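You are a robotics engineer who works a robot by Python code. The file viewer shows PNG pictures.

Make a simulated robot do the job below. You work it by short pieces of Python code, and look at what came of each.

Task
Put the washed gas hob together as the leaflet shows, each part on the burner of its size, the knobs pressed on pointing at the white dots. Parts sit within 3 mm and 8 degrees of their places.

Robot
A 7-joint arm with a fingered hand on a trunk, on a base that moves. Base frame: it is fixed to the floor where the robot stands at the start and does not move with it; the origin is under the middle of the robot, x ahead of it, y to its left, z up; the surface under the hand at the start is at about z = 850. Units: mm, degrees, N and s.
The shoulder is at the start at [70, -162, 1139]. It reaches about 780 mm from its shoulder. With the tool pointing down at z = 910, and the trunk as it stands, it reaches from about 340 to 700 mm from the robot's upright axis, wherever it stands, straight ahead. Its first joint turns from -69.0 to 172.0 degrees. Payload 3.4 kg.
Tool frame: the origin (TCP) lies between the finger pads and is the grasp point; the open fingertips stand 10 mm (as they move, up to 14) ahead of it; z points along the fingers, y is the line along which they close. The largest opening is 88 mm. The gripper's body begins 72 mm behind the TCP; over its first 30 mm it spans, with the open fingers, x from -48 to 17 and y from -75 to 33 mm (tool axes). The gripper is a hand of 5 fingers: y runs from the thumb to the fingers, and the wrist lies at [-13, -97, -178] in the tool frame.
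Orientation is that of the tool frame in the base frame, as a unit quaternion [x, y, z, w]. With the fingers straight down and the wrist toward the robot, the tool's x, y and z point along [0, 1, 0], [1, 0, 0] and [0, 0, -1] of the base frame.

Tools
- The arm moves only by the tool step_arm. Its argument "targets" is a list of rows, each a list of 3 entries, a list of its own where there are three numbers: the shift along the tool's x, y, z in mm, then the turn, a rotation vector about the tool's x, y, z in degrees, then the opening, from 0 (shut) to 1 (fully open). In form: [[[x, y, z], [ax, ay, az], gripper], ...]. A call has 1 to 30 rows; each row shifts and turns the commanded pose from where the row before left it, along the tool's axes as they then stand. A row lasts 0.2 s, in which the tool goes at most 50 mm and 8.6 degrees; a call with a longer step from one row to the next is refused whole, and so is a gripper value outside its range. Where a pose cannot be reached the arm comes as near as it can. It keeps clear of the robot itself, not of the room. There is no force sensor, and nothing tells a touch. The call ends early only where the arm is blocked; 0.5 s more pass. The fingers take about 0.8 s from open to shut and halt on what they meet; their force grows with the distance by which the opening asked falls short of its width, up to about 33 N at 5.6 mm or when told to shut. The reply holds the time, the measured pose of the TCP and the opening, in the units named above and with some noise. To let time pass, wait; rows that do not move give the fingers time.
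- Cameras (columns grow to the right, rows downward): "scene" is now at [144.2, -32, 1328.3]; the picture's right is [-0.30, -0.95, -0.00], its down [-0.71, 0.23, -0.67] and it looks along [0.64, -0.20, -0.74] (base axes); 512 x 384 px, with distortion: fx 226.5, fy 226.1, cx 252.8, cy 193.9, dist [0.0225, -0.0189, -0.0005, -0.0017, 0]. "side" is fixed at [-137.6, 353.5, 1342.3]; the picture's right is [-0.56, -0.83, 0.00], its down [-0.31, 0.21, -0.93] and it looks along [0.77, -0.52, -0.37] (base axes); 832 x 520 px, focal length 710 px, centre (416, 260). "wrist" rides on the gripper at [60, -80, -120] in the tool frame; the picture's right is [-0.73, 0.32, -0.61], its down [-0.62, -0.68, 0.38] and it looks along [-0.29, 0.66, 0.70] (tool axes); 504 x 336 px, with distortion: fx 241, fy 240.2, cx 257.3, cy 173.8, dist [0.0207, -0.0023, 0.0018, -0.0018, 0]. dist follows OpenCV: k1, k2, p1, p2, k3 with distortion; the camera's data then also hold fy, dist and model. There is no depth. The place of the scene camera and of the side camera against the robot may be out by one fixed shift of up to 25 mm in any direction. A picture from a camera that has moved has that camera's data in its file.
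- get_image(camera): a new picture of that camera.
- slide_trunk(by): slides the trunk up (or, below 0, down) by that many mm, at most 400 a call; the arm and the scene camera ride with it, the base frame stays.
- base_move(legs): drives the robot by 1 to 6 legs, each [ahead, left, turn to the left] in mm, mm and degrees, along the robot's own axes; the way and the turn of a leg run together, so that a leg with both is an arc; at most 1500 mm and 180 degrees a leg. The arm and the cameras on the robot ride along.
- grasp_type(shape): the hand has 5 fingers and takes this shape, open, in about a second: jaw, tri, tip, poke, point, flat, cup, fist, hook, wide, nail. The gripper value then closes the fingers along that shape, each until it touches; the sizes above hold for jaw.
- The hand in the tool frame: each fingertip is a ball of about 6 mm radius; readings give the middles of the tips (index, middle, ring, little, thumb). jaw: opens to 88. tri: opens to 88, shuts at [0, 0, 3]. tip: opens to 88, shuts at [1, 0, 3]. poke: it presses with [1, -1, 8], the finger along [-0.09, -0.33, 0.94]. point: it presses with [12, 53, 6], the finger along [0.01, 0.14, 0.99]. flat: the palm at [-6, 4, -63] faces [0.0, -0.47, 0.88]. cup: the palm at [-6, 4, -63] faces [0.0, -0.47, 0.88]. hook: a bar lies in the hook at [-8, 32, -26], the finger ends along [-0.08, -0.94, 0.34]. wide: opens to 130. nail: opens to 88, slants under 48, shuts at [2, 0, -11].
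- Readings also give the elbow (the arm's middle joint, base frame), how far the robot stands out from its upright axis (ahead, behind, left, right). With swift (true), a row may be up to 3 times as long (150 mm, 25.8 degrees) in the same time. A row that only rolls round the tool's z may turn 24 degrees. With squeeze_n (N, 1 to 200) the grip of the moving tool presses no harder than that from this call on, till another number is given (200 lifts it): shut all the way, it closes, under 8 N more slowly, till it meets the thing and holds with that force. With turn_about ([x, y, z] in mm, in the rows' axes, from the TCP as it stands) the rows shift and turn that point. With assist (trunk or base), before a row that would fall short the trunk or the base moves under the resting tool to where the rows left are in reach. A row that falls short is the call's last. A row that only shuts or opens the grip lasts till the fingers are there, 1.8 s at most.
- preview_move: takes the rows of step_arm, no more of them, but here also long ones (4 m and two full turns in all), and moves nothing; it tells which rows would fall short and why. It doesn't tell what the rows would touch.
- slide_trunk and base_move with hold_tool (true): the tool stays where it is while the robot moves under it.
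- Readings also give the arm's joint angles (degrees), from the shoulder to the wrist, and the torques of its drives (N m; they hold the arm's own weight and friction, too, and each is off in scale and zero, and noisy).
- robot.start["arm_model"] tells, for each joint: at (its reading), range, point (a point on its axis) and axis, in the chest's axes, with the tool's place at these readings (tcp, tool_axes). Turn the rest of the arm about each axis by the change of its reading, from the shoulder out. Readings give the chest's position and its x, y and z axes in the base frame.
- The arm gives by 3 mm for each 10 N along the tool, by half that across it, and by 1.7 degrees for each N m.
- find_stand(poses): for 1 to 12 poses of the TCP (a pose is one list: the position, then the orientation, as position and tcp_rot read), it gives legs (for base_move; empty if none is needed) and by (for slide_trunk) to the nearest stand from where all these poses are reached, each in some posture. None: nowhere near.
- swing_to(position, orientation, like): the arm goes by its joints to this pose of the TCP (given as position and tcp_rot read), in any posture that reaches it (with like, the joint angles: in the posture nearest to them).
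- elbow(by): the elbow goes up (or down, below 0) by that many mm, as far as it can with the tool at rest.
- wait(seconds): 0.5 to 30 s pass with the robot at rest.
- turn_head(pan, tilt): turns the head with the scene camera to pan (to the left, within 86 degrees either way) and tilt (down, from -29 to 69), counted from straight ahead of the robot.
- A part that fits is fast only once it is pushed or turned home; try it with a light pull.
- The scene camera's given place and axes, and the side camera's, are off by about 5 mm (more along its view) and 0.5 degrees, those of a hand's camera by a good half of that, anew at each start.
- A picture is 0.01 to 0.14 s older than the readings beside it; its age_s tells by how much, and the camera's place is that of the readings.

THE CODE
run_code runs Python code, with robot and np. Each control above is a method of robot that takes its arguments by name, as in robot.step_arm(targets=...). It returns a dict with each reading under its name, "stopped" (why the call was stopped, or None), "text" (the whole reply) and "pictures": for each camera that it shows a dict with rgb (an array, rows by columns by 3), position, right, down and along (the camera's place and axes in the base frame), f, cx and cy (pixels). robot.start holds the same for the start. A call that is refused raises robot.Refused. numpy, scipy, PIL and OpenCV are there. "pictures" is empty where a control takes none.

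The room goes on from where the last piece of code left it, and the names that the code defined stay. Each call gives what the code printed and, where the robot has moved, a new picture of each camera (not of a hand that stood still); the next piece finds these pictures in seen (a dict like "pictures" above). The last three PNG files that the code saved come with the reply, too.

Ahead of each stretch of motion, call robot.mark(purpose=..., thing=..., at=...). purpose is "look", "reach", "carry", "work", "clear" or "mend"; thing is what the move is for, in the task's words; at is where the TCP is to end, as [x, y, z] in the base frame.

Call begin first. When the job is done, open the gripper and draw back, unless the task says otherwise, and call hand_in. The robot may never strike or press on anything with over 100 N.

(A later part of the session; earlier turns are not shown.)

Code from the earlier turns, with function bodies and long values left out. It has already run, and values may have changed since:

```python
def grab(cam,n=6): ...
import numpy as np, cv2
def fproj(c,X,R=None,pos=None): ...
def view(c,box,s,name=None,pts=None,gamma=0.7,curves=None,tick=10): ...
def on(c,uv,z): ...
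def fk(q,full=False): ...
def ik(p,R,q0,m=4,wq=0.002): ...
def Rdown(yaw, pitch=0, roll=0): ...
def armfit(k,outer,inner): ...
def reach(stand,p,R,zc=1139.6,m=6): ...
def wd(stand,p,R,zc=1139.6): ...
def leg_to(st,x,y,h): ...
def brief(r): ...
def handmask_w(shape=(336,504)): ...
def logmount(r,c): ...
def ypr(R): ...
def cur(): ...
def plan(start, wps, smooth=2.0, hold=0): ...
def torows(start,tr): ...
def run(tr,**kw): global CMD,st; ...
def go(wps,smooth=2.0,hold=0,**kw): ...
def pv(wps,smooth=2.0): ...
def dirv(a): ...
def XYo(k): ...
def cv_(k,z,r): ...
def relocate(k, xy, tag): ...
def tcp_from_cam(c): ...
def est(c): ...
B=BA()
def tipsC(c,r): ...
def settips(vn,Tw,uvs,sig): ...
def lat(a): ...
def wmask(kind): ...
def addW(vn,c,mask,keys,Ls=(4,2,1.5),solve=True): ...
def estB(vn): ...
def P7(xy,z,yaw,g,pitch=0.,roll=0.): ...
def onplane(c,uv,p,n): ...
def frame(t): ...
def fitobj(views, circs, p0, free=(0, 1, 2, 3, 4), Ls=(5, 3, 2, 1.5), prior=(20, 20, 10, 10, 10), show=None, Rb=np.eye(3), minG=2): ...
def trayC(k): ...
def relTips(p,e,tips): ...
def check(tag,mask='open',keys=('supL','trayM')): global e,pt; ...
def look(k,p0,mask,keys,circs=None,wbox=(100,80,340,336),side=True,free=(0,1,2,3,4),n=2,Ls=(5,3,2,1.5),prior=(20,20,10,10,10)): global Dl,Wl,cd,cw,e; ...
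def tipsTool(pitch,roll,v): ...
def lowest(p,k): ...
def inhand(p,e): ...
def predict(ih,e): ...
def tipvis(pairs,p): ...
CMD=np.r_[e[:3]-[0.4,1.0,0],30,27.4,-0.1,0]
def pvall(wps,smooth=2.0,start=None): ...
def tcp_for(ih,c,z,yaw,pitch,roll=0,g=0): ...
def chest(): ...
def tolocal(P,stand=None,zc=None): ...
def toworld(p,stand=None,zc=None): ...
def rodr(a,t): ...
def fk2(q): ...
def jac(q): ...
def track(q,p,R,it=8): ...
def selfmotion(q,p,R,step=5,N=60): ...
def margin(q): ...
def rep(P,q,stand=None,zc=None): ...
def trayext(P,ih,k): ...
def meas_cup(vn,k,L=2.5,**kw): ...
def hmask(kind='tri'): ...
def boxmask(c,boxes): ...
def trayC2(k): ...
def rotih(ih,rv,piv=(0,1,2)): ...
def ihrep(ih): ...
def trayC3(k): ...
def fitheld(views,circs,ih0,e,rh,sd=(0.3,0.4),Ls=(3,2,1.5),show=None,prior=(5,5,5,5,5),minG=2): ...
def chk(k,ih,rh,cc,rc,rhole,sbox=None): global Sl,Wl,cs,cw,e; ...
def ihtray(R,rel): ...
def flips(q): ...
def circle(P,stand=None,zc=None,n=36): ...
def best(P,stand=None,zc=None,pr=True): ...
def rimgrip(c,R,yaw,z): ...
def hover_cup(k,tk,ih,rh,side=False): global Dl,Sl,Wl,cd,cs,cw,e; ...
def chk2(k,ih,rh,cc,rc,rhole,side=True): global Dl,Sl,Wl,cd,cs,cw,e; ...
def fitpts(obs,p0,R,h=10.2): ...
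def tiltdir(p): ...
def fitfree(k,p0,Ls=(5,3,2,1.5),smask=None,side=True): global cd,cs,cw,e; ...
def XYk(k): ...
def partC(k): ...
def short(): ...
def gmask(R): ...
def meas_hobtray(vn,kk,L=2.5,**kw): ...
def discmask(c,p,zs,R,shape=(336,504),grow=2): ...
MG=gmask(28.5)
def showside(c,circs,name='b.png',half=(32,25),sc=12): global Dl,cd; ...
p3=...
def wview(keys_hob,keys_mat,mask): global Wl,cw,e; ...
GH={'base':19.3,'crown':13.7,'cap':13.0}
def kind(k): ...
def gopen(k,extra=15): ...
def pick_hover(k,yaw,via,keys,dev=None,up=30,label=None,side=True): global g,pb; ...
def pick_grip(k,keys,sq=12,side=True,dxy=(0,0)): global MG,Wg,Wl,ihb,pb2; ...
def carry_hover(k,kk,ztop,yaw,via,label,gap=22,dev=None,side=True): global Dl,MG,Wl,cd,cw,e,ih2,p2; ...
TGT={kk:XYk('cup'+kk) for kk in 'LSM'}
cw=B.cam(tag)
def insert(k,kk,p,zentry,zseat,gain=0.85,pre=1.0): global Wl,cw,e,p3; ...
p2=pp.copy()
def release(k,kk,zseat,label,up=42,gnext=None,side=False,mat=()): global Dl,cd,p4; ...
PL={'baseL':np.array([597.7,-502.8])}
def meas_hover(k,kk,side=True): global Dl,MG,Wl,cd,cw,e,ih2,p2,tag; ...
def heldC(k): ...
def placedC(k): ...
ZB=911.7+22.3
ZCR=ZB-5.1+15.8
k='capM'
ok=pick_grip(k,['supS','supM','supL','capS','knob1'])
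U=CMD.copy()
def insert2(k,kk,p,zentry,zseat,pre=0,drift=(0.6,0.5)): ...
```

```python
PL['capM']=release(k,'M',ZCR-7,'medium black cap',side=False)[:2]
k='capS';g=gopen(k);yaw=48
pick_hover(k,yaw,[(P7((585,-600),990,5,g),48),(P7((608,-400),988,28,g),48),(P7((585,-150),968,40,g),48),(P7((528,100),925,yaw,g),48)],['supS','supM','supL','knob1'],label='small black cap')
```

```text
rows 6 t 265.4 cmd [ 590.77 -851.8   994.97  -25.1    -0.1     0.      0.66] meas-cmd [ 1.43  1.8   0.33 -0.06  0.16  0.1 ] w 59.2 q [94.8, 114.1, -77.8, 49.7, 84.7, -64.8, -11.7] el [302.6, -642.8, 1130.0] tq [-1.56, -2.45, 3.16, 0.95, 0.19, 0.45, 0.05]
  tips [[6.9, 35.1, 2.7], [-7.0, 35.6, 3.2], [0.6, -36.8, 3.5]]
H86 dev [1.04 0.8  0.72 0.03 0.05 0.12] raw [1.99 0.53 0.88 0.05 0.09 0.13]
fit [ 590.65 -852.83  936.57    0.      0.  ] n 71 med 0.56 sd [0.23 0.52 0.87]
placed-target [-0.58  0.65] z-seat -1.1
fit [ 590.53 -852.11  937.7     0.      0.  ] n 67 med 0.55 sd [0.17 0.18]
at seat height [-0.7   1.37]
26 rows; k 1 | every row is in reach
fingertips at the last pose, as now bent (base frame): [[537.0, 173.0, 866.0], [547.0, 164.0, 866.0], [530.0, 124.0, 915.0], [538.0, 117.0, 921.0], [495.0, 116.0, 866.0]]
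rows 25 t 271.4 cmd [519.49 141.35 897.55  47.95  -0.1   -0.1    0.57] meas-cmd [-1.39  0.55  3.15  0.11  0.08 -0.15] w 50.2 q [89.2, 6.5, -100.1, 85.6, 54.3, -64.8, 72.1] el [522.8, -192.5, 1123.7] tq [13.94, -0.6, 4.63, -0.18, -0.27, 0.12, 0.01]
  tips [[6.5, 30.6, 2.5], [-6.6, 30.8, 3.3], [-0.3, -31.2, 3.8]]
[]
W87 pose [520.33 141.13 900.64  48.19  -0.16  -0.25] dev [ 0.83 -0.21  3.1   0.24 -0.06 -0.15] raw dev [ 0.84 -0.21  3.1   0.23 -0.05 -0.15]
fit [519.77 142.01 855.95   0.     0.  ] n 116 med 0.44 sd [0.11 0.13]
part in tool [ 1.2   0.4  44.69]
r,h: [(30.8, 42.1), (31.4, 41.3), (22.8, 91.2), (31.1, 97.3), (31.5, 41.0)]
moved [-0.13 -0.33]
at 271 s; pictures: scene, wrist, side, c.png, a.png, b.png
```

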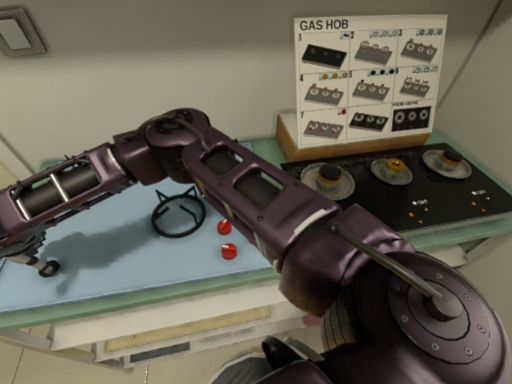

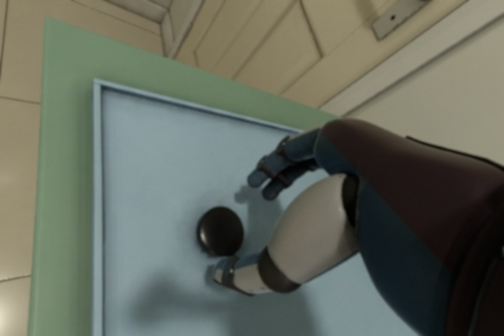

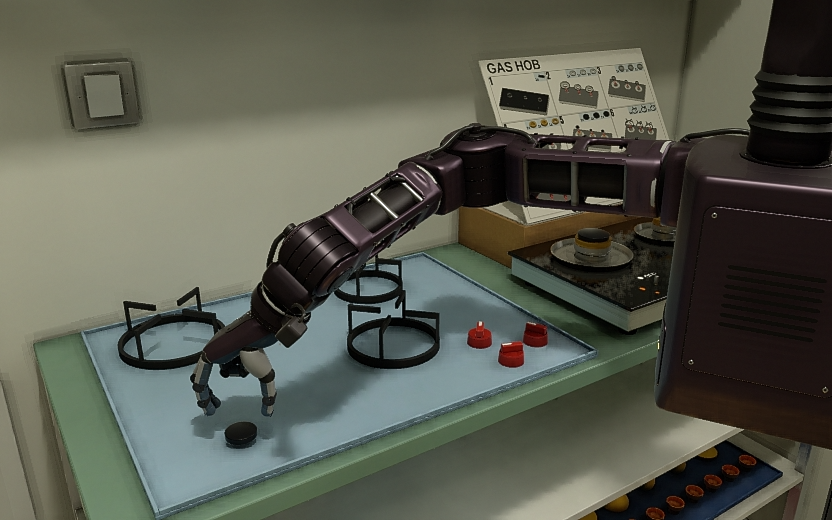

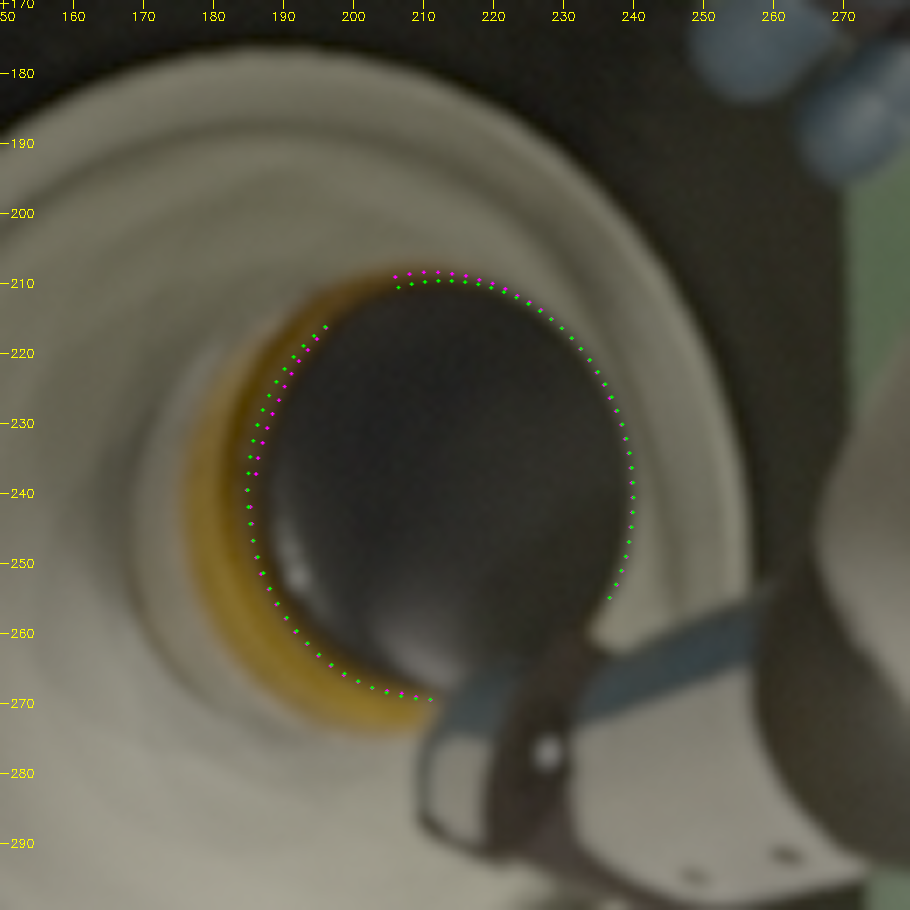

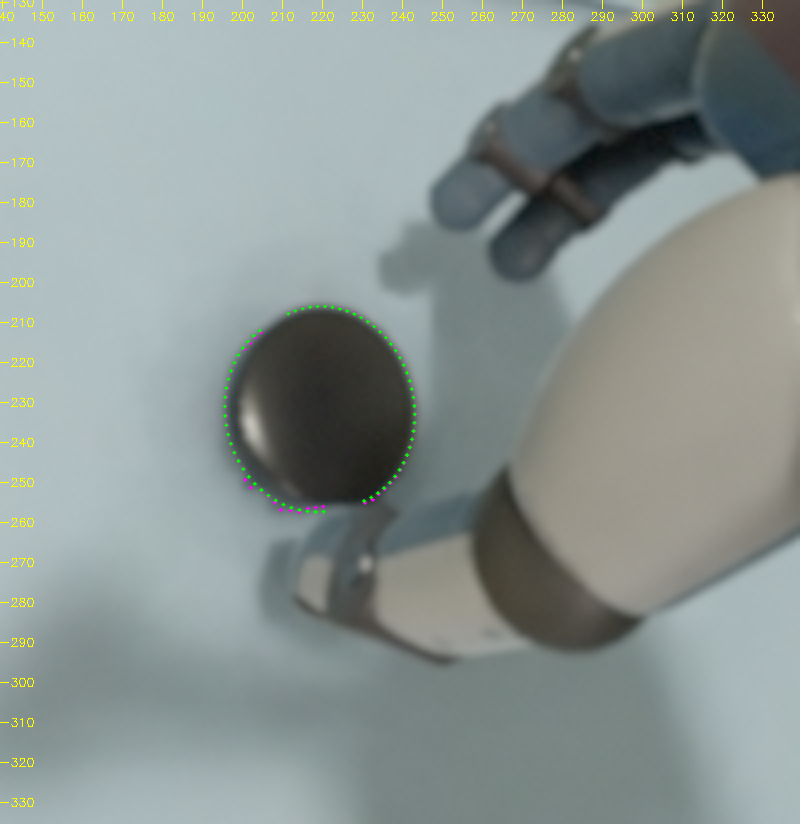

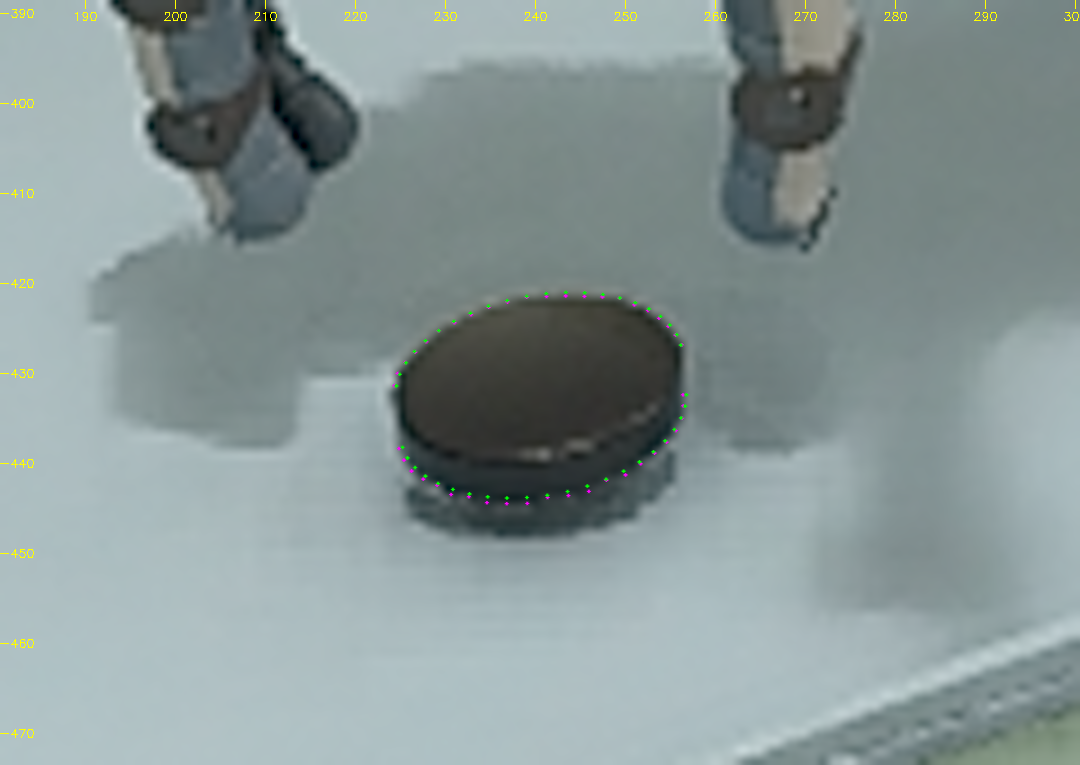

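```python
GH['cap']=13.0
ok=pick_grip(k,['supS','supM','supL','knob1']);print(ok)
```

```text
rows 6 t 274.1 cmd [518.93 142.23 865.85  47.76   0.06   0.15   0.  ] meas-cmd [-0.53  1.17  1.25  0.4   0.16 -0.07] w 30.0 q [85.2, 5.9, -101.5, 83.9, 49.9, -62.5, 73.6] el [517.4, -188.7, 1107.3] tq [13.52, -1.06, 4.8, 0.08, -0.34, 0.11, 0.05]
  tips [[7.6, 19.1, 3.4], [-7.4, 20.7, 3.2], [0.0, -21.9, 1.1]]
W88 pose [518.65 142.58 866.57  48.15   0.31   0.16] dev [-0.28  0.35  0.72  0.39  0.26  0.01] raw dev [-0.28  0.34  0.71  0.39  0.25  0.01]
fit [518.21 141.42 855.95   0.     0.  ] n 67 med 0.4 sd [0.15 0.18]
part in tool [-0.48 -1.21 10.61]
r,h: [(21.8, 7.3), (22.9, 7.5), (21.3, 58.9), (30.4, 64.6), (20.7, 9.4)]
in hand [-0.5 -1.2 10.6] |v| 10.7 rel pitch 0.3 rel roll 0.2 TCP r,h 1.2 10.6
True
at 274 s; pictures: scene, wrist, side, a.png, b.png
```

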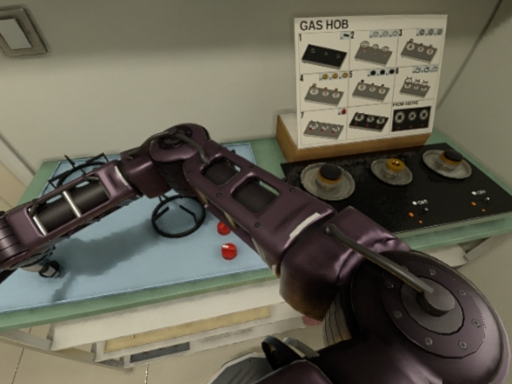

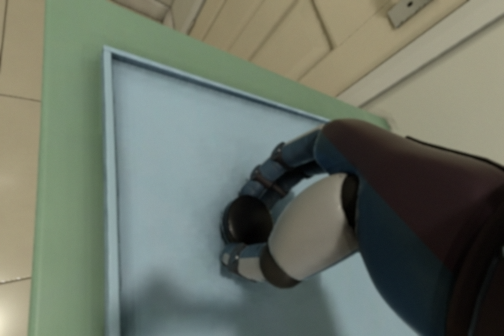

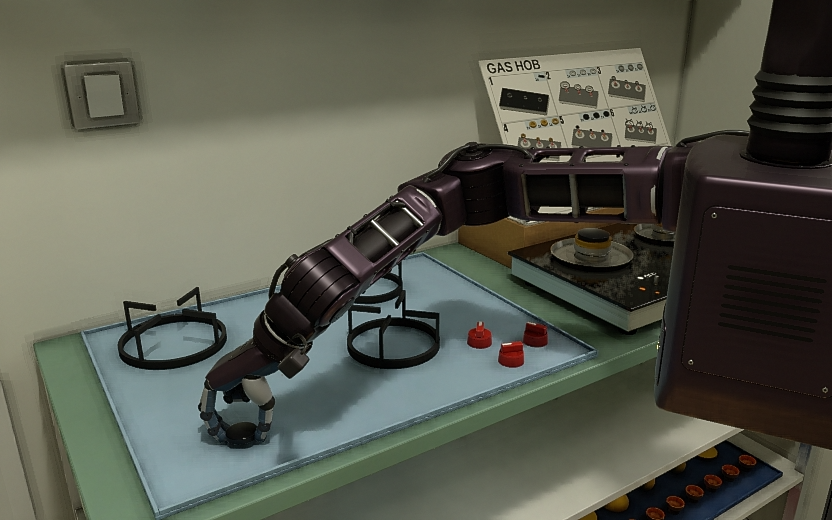

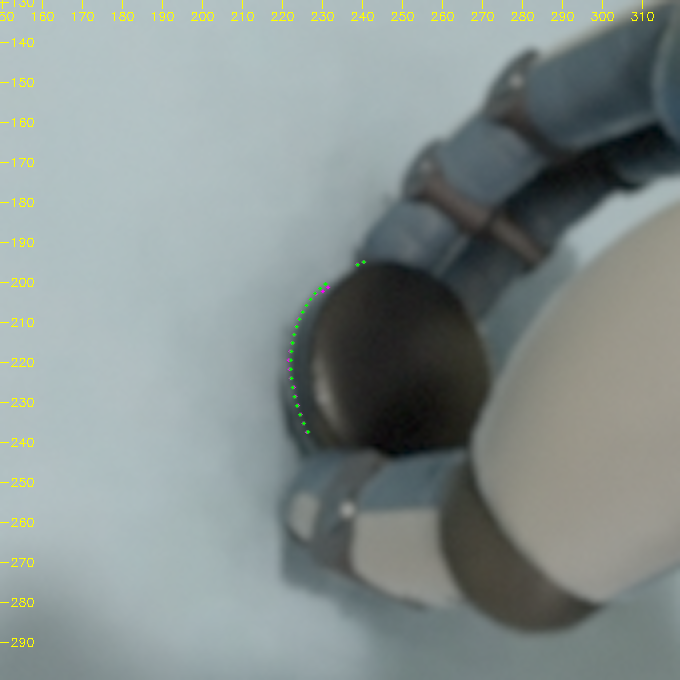

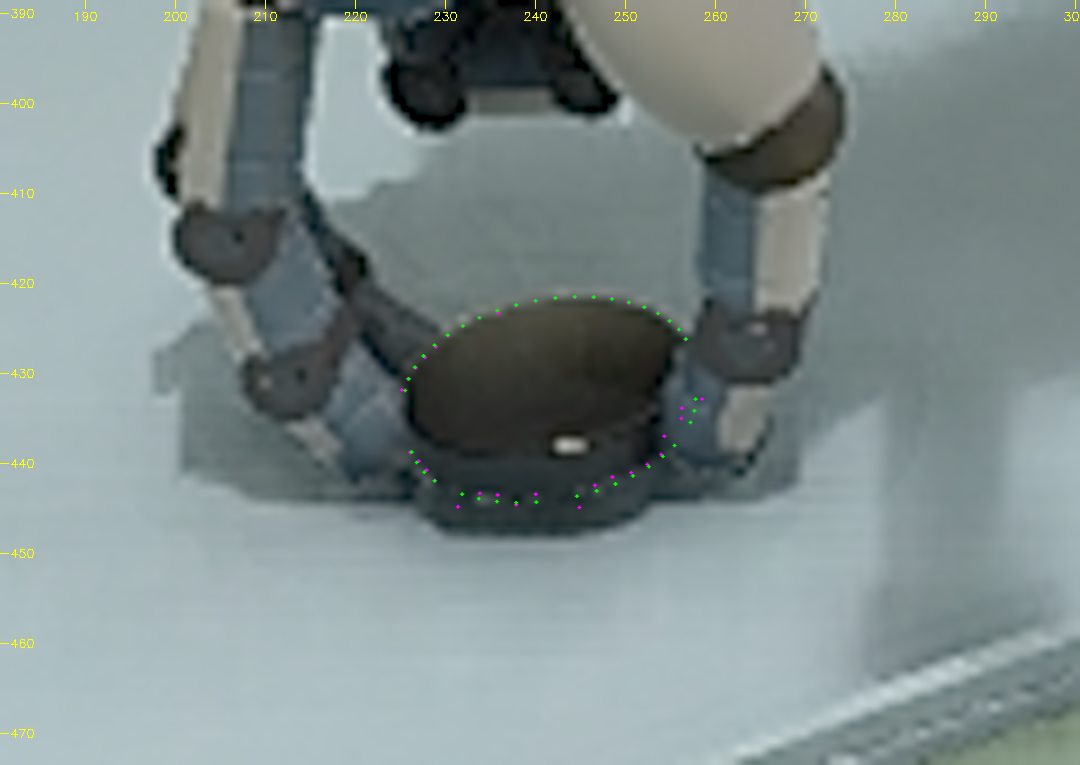

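```python
U=CMD.copy();U[2]=912;U[1]-=5
carry_hover(k,'S',ZCR,8,[(U,22),(P7((550,20),960,45,0),48),(P7((592,-180),972,40,0),48),(P7((612,-400),986,28,0),48),(P7((590,-590),986,10,0),45)],'small black cap',gap=20)
Dl=grab('side',4);cd=B.fix(Dl,'side');u=fproj(cd,np.r_[TGT['S'],955])[0].astype(int);box=(u[0]-35,u[1]-35,u[0]+35,u[1]+30)
view(cd,box,14,'b.png',gamma=0.55);
```

```text
27 rows; k 1 | every row is in reach
fingertips at the last pose, as now bent (base frame): [[614.0, -671.0, 943.0], [617.0, -685.0, 943.0], [593.0, -703.0, 995.0], [594.0, -712.0, 1000.0], [574.0, -684.0, 944.0]]
rows 25 t 280.4 cmd [ 595.93 -682.96  975.51    7.9    -0.1     0.      0.  ] meas-cmd [ 1.77  2.16  1.09  0.13 -0.05  0.17] w 28.1 q [99.1, 124.9, -86.4, 89.4, 93.8, -65.3, -15.3] el [251.9, -648.1, 1111.6] tq [-2.2, -2.37, 5.31, 0.75, 0.3, 0.34, 0.05]
  tips [[8.0, 18.1, 3.3], [-8.2, 17.0, 3.4], [0.0, -22.8, 3.5]]
[]
trayS.x=595.7(0.3) trayS.y=-683.2(0.3) trayS.R=50.9(0.0) trayS.r=19.4(0.0) cupS.x=594.7(0.3) cupS.y=-683.0(0.3) cupS.R=19.5(0.1) cupS.r=13.3(0.1)
H89 dev [ 1.47  0.69  1.29 -0.07 -0.06  0.05] raw [ 1.23  0.66  1.41 -0.07 -0.07  0.05]
fit [ 594.76 -683.8   965.99   -0.18    0.45] n 29 med 0.37 sd [0.35 0.19]
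in hand [-1.2 -2.8 10.8] |v| 11.2 rel pitch 0.3 rel roll 0.2 TCP r,h 3.0 10.8
part-target [-0.84 -0.8 ]
at 280 s; pictures: scene, wrist, side, c.png, a.png, b.png
```

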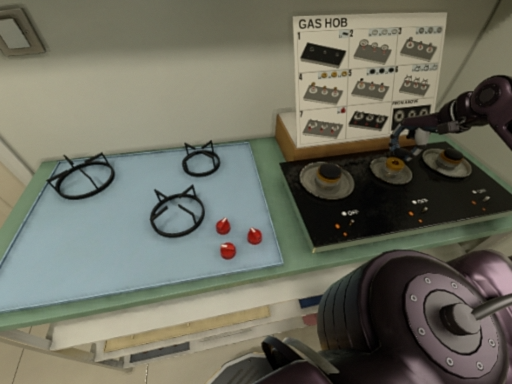

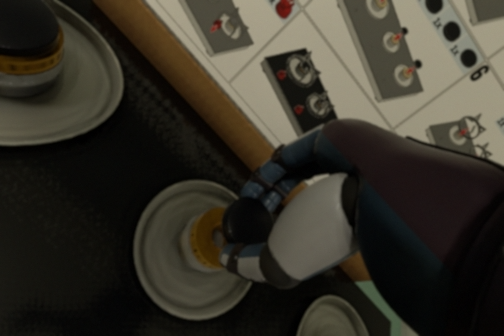

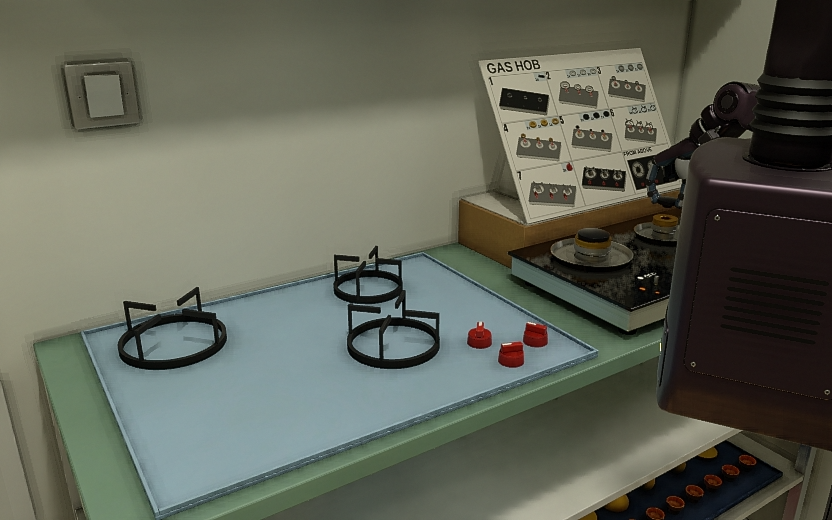

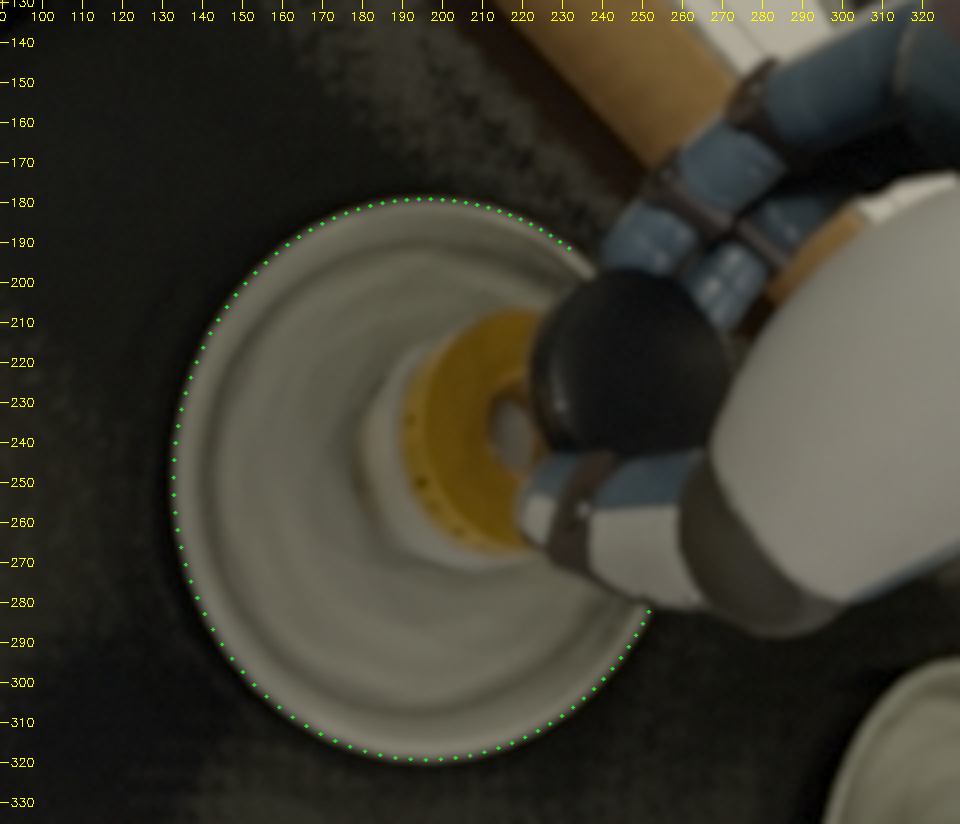

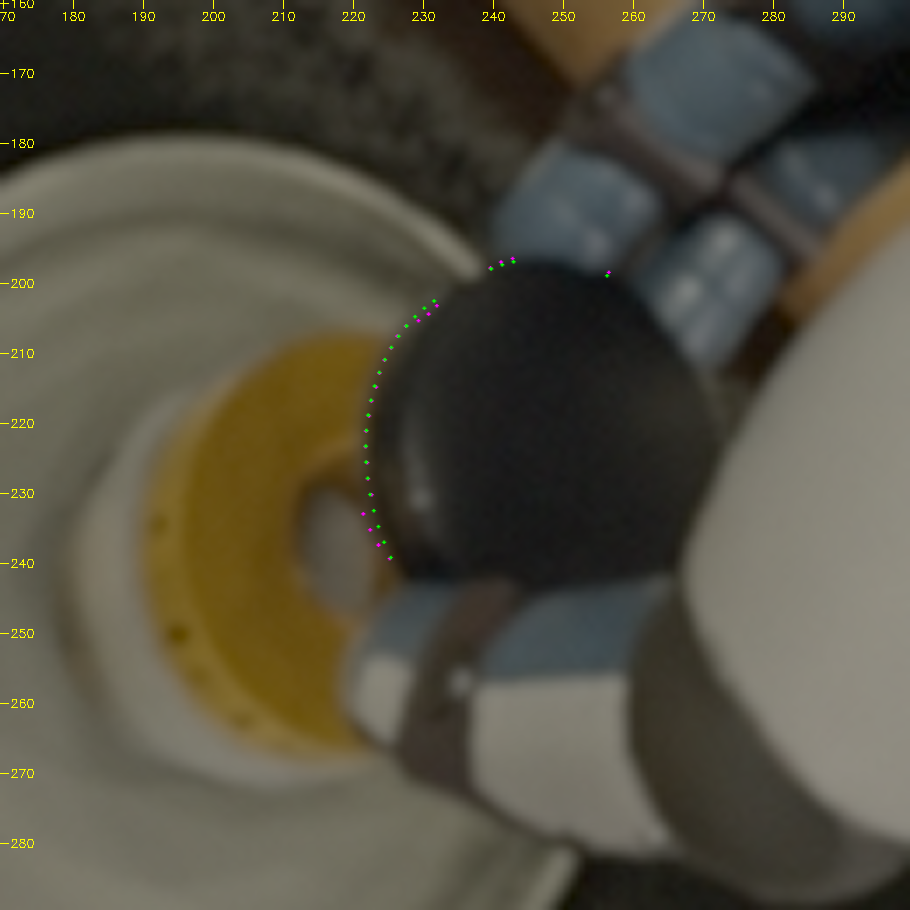

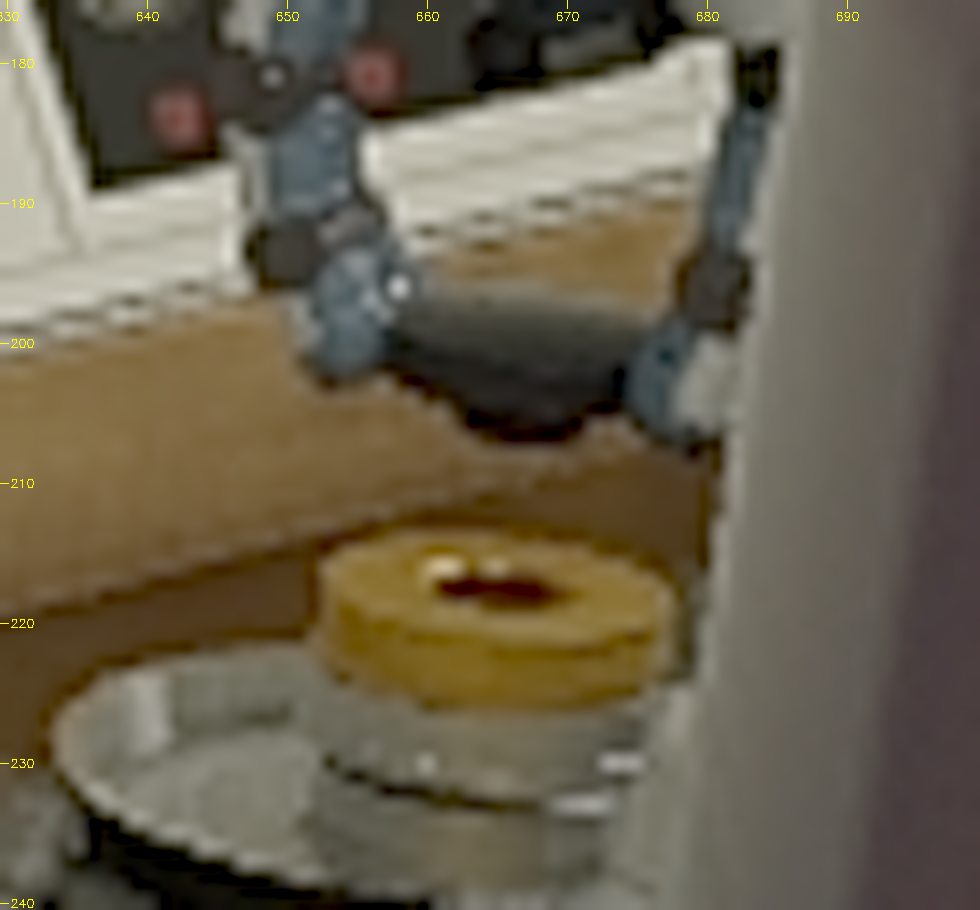

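```python
B.P['crownS.R']=20.4
mk=MG|discmask(cw,p2,(0,13),19)
pc=fitobj([(cw,mk,.4),(cd,boxmask(cd,[(678,150,832,300)]),.4)],placedC('crownS'),np.r_[TGT['S'],ZB-5.1,0,0],free=(0,1),Ls=(3,2,1.5),show=[((170,180,300,290),7,'a.png')])
print(pc[:2]-TGT['S'])
th=np.linspace(0,2*np.pi,60)
def ring(c,z,R):return np.c_[c[0]+R*np.cos(th),c[1]+R*np.sin(th),np.full(60,z)]
view(cd,box,14,'b.png',gamma=0.55,curves=[ring(p2,p2[2],7.5),ring(p2,p2[2]+12.9,17.5),ring(pc,ZCR,20.4),ring(pc,ZCR,8.8)]);
```

```text
fit [ 595.28 -683.86  928.9     0.      0.  ] n 75 med 0.3 sd [0.15 0.15]
[-0.32 -0.86]
at 280 s; pictures: a.png, b.png
```

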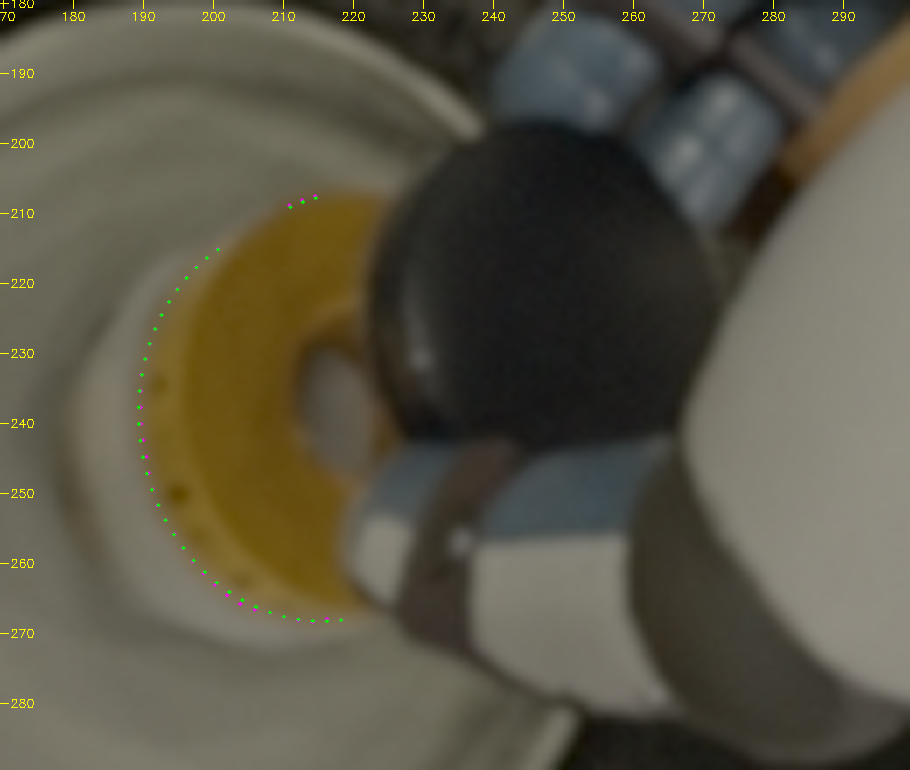

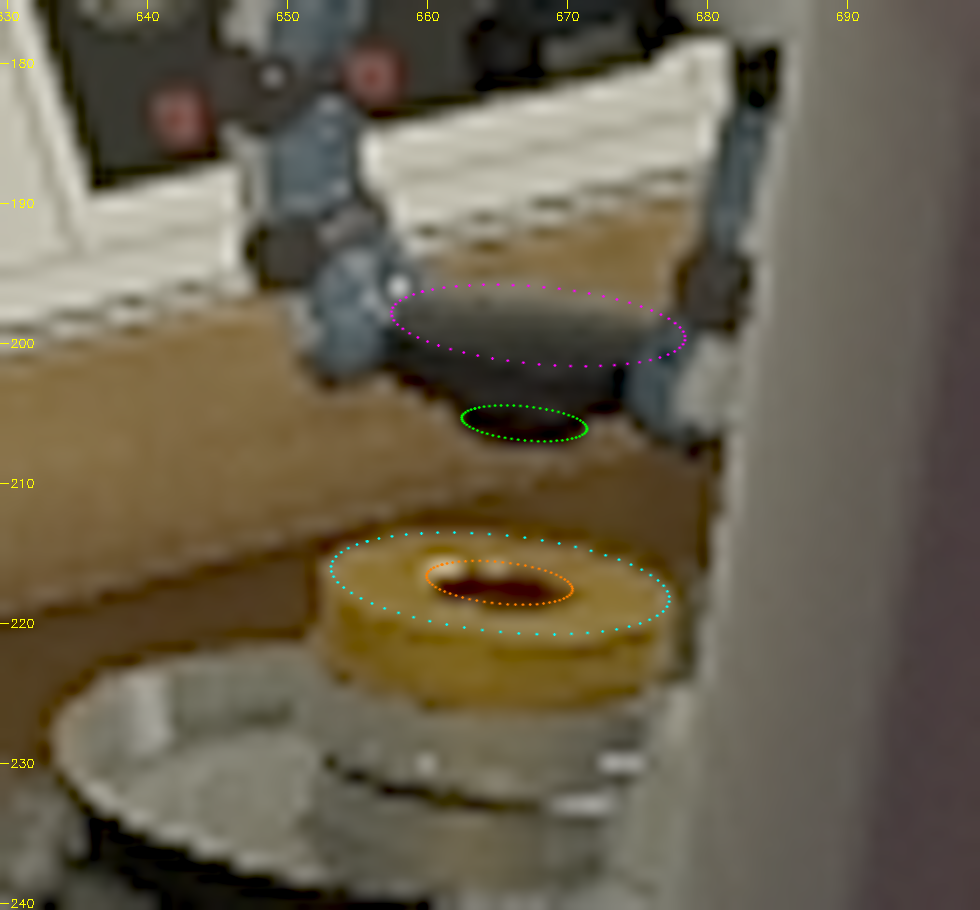

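```python
TGT['S']=np.array([595.35,-683.6])
insert2(k,'S',p2,ZCR,ZCR-4.0,drift=(0.5,0.4))
Dl=grab('side',4);cd=B.fix(Dl,'side');view(cd,box,14,'b.png',gamma=0.55);
```

```text
rows 5 t 281.9 cmd [ 596.03 -683.16  950.22    7.9    -0.1     0.      0.  ] meas-cmd [-0.03  1.96  2.48 -0.03  0.02  0.09] w 28.3 q [100.3, 125.6, -91.5, 89.7, 93.5, -61.2, -16.2] el [248.6, -647.3, 1105.9] tq [-1.83, -2.97, 3.85, 0.37, 0.14, 0.1, 0.04]
  tips [[8.0, 18.1, 3.3], [-8.3, 18.1, 3.2], [0.7, -23.3, 3.2]]
dev change [-0.57  0.38  1.11  0.19  0.13 -0.09] torque change [ 0.37 -0.6  -1.46 -0.38 -0.16 -0.24 -0.01]
fit [ 593.72 -684.24  941.81   -0.24    0.31] n 28 med 0.74 sd [0.34 0.25]
in hand [-1.7 -3.5 10.8] |v| 11.5 rel pitch 0.3 rel roll 0.2 TCP r,h 3.8 10.8
part-target [-1.13 -0.24] above seat 1.1
true part-target [-1.63 -0.64]
at 282 s; pictures: scene, wrist, side, a.png, b.png
```

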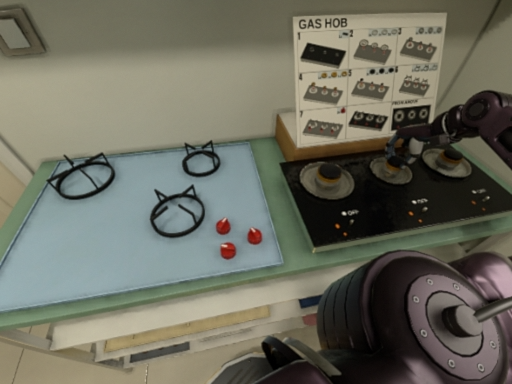

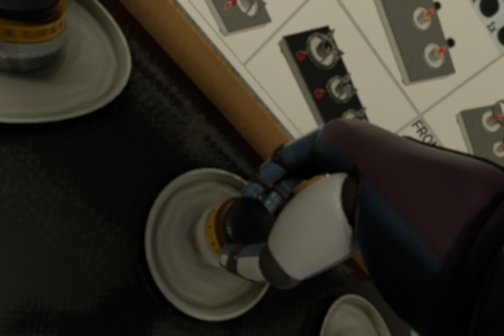

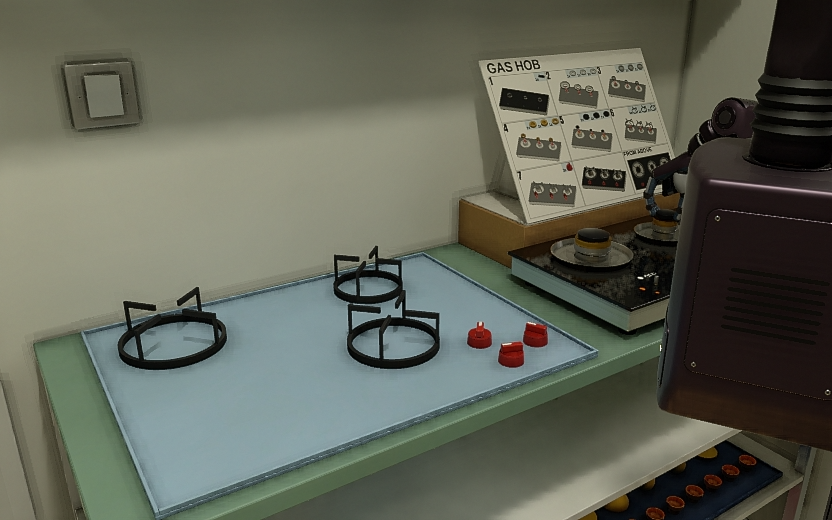

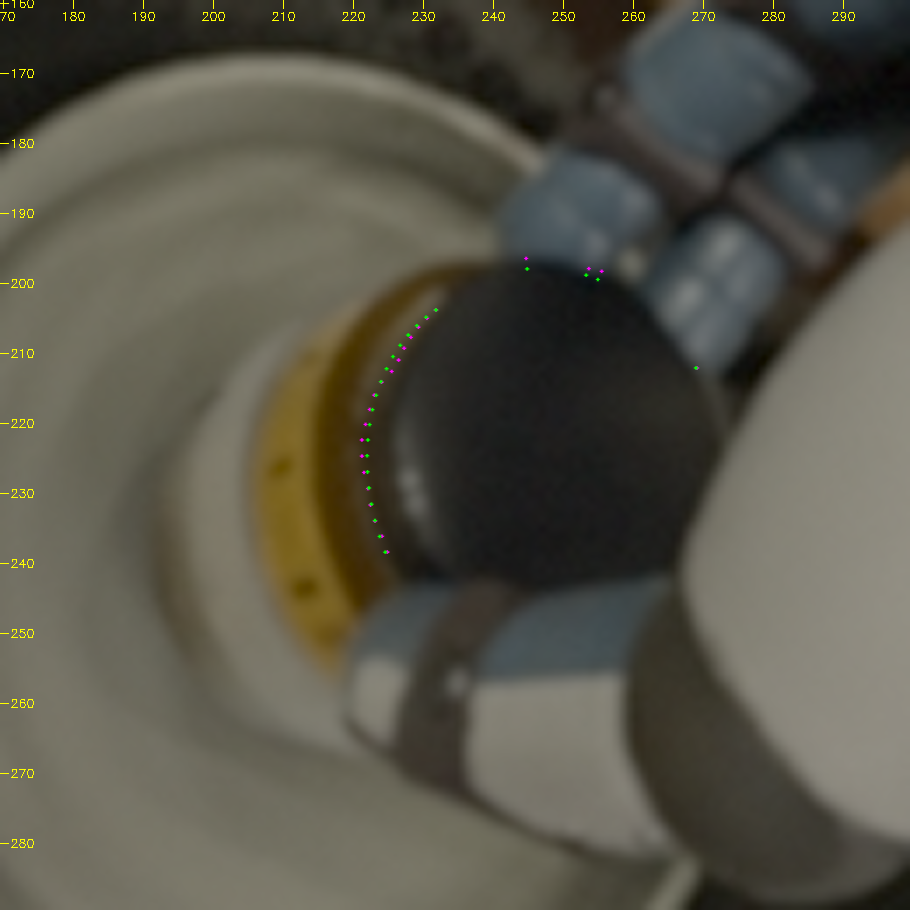

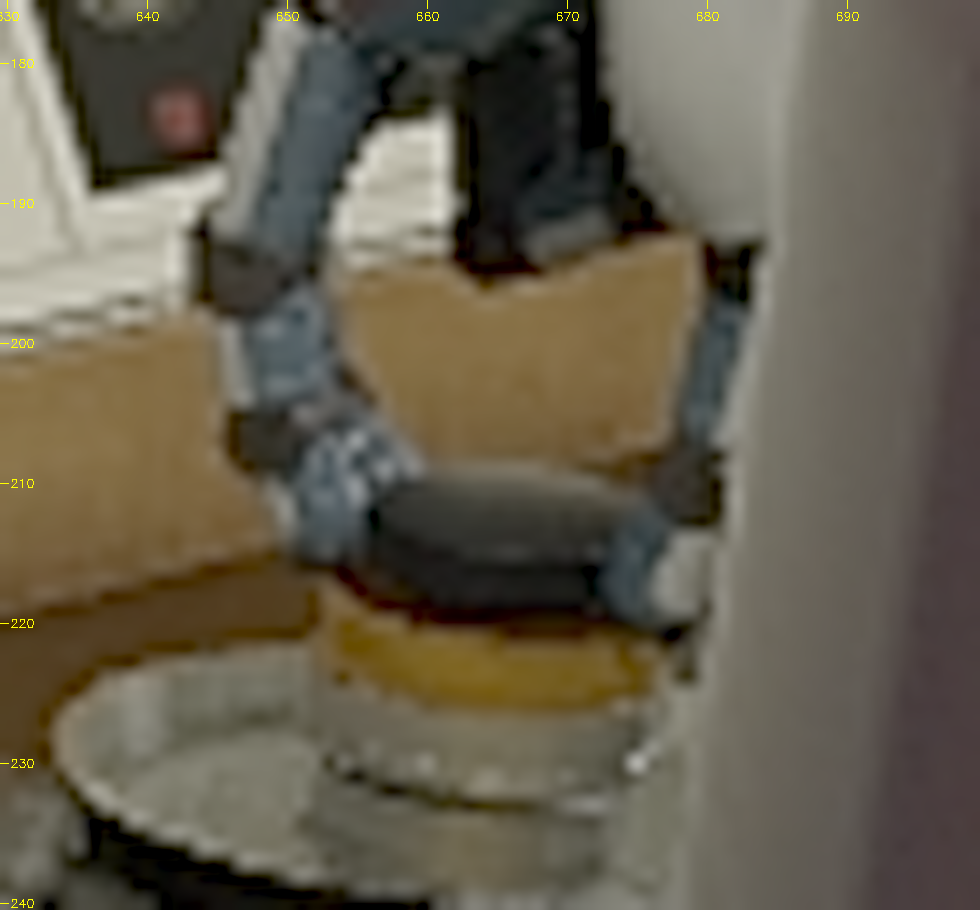

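```python
PL['capS']=release(k,'S',ZCR-7,'small black cap',side=True,up=46)[:2]
view(cd,box,14,'b.png',gamma=0.55);
```

```text
rows 6 t 283.6 cmd [ 596.03 -683.16  997.22    7.9    -0.1     0.      0.57] meas-cmd [ 0.97  2.46  2.08 -0.03  0.02  0.09] w 50.5 q [98.6, 124.4, -83.3, 89.3, 93.8, -67.9, -14.8] el [250.8, -648.0, 1118.0] tq [-1.47, -2.89, 4.5, 0.74, 0.23, 0.44, 0.04]
  tips [[7.5, 31.0, 2.8], [-7.7, 31.5, 2.6], [-0.4, -31.8, 2.8]]
H91 dev [1.   1.39 0.77 0.03 0.07 0.09] raw [0.72 2.67 1.01 0.05 0.07 0.13]
fit [ 595.23 -684.29  935.74    0.      0.  ] n 84 med 0.46 sd [0.25 0.27 0.46]
placed-target [-0.12 -0.69] z-seat -2.0
fit [ 594.44 -683.53  937.7     0.      0.  ] n 86 med 1.09 sd [0.16 0.22]
at seat height [-0.91  0.07]
at 284 s; pictures: scene, wrist, side, c.png, b.png
```

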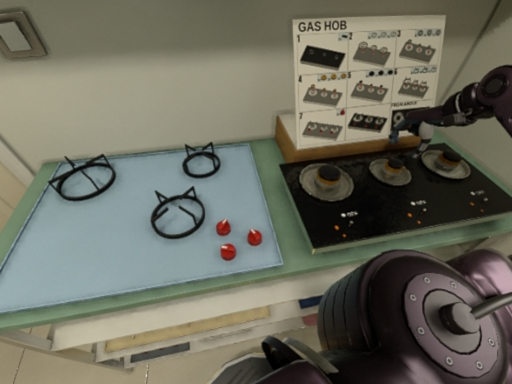

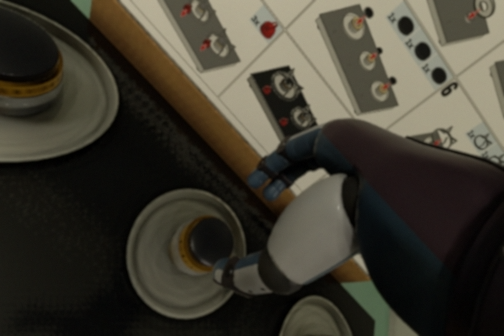

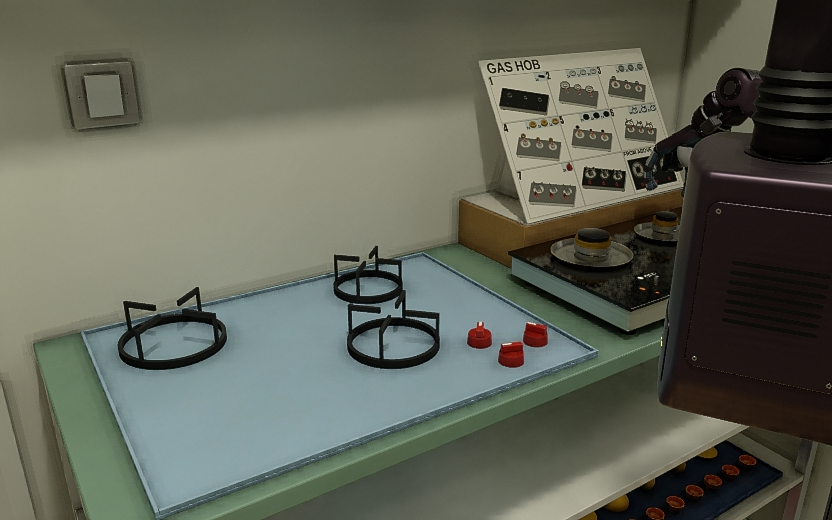

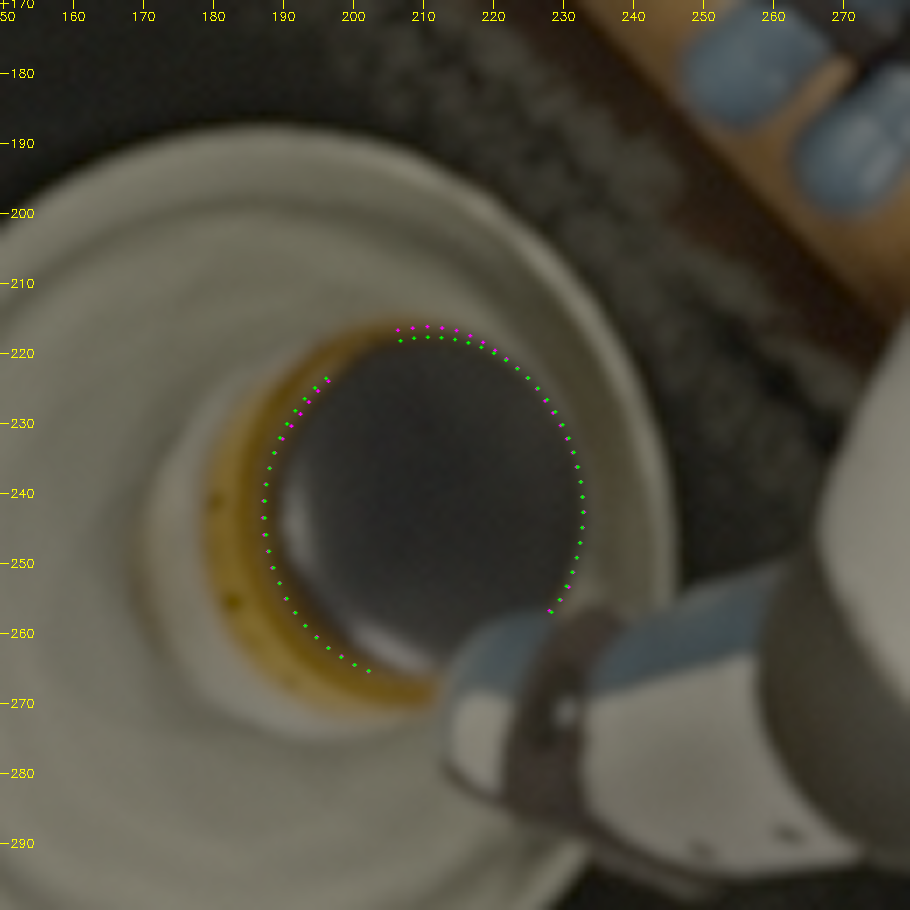

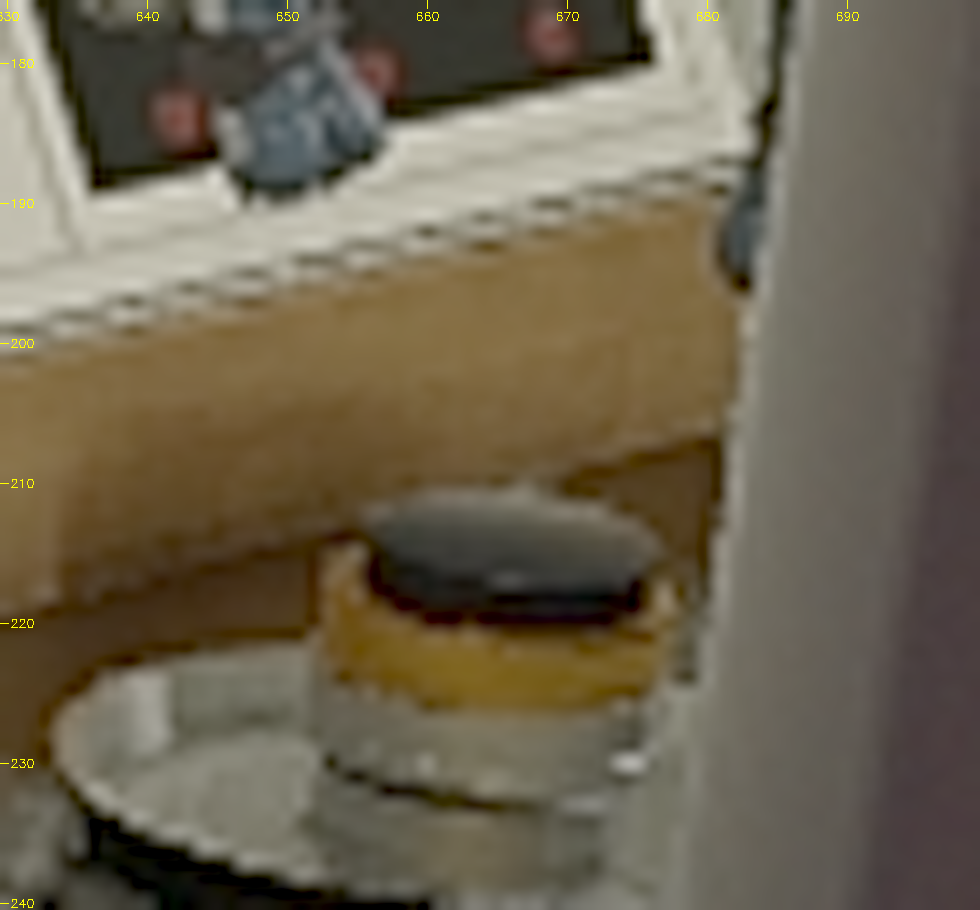

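```python
print(list(B.V.keys()))
B.pp('sup');print({a:round(b,2) for a,b in B.P.items() if '.' not in a})
c66=B.cam('W67');c68=B.cam('W68')
view(c66,(135,0,305,165),6,'a.png',gamma=0.5)
Dl=grab('side',6);cd=B.fix(Dl,'side')
view(cd,(335,280,450,375),10,'b.png',gamma=0.5)
view(cd,(110,278,240,378),9,'c.png',gamma=0.5);
```

```text
['S0', 'D0', 'W0', 'S1', 'W1', 'D1', 'W2', 'D2', 'W3', 'D3', 'W5', 'D5', 'W7', 'W8', 'W9', 'D9', 'W10', 'W11', 'W4', 'W12', 'W13', 'W14', 'W15', 'W16', 'W17', 'W18', 'W19', 'W20', 'W21', 'W22', 'W23', 'W24', 'W25', 'W26', 'W27', 'W28', 'W29', 'W30', 'W31', 'W32', 'W33', 'W34', 'W35', 'W36', 'W37', 'W38', 'W39', 'Wh1', 'Dh1', 'Sh1', 'Wh2', 'W40', 'W41', 'W42', 'H43', 'W44', 'W45', 'H46', 'W47', 'W48', 'H49', 'H50', 'W51', 'W52', 'H53', 'H54', 'H55', 'W56', 'W57', 'H58', 'H59', 'H60', 'W61', 'W62', 'H63', 'H64', 'H65', 'W66', 'W67', 'W68', 'H69', 'H70', 'H71', 'W72', 'W73', 'H74', 'H75', 'H76', 'W77', 'W78', 'H79', 'H80', 'H81', 'W82', 'W83', 'H84', 'H85', 'H86', 'W87', 'W88', 'H89', 'H90', 'H91']
supL.x=794.1(0.3) supL.y=137.2(0.3) supL.R=73.8(0.1) supL.r=67.9(0.1) supM.x=611.4(0.2) supM.y=-119.8(0.2) supM.R=66.0(0.1) supM.r=60.0(0.1) supS.x=799.5(0.3) supS.y=-189.5(0.2) supS.R=57.9(0.1) supS.r=52.1(0.1)
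{'tipoff0': np.float64(0.02), 'tipoff1': np.float64(0.07), 'tipoff2': np.float64(-0.07), 'z0': np.float64(855.74), 'ht': np.float64(10.16), 'hb': np.float64(22.22), 'hb0': np.float64(9.0), 'hc': np.float64(15.74), 'hc0': np.float64(4.87), 'hk': np.float64(12.78), 'hk0': np.float64(6.97), 'hs': np.float64(10.46), 'hn': np.float64(15.38), 'hn2': np.float64(26.0), 'zc': np.float64(920.94), 'zh': np.float64(909.09), 'dRd': np.float64(0.55), 'zb': np.float64(911.7)}
at 284 s; pictures: a.png, b.png, c.png
```

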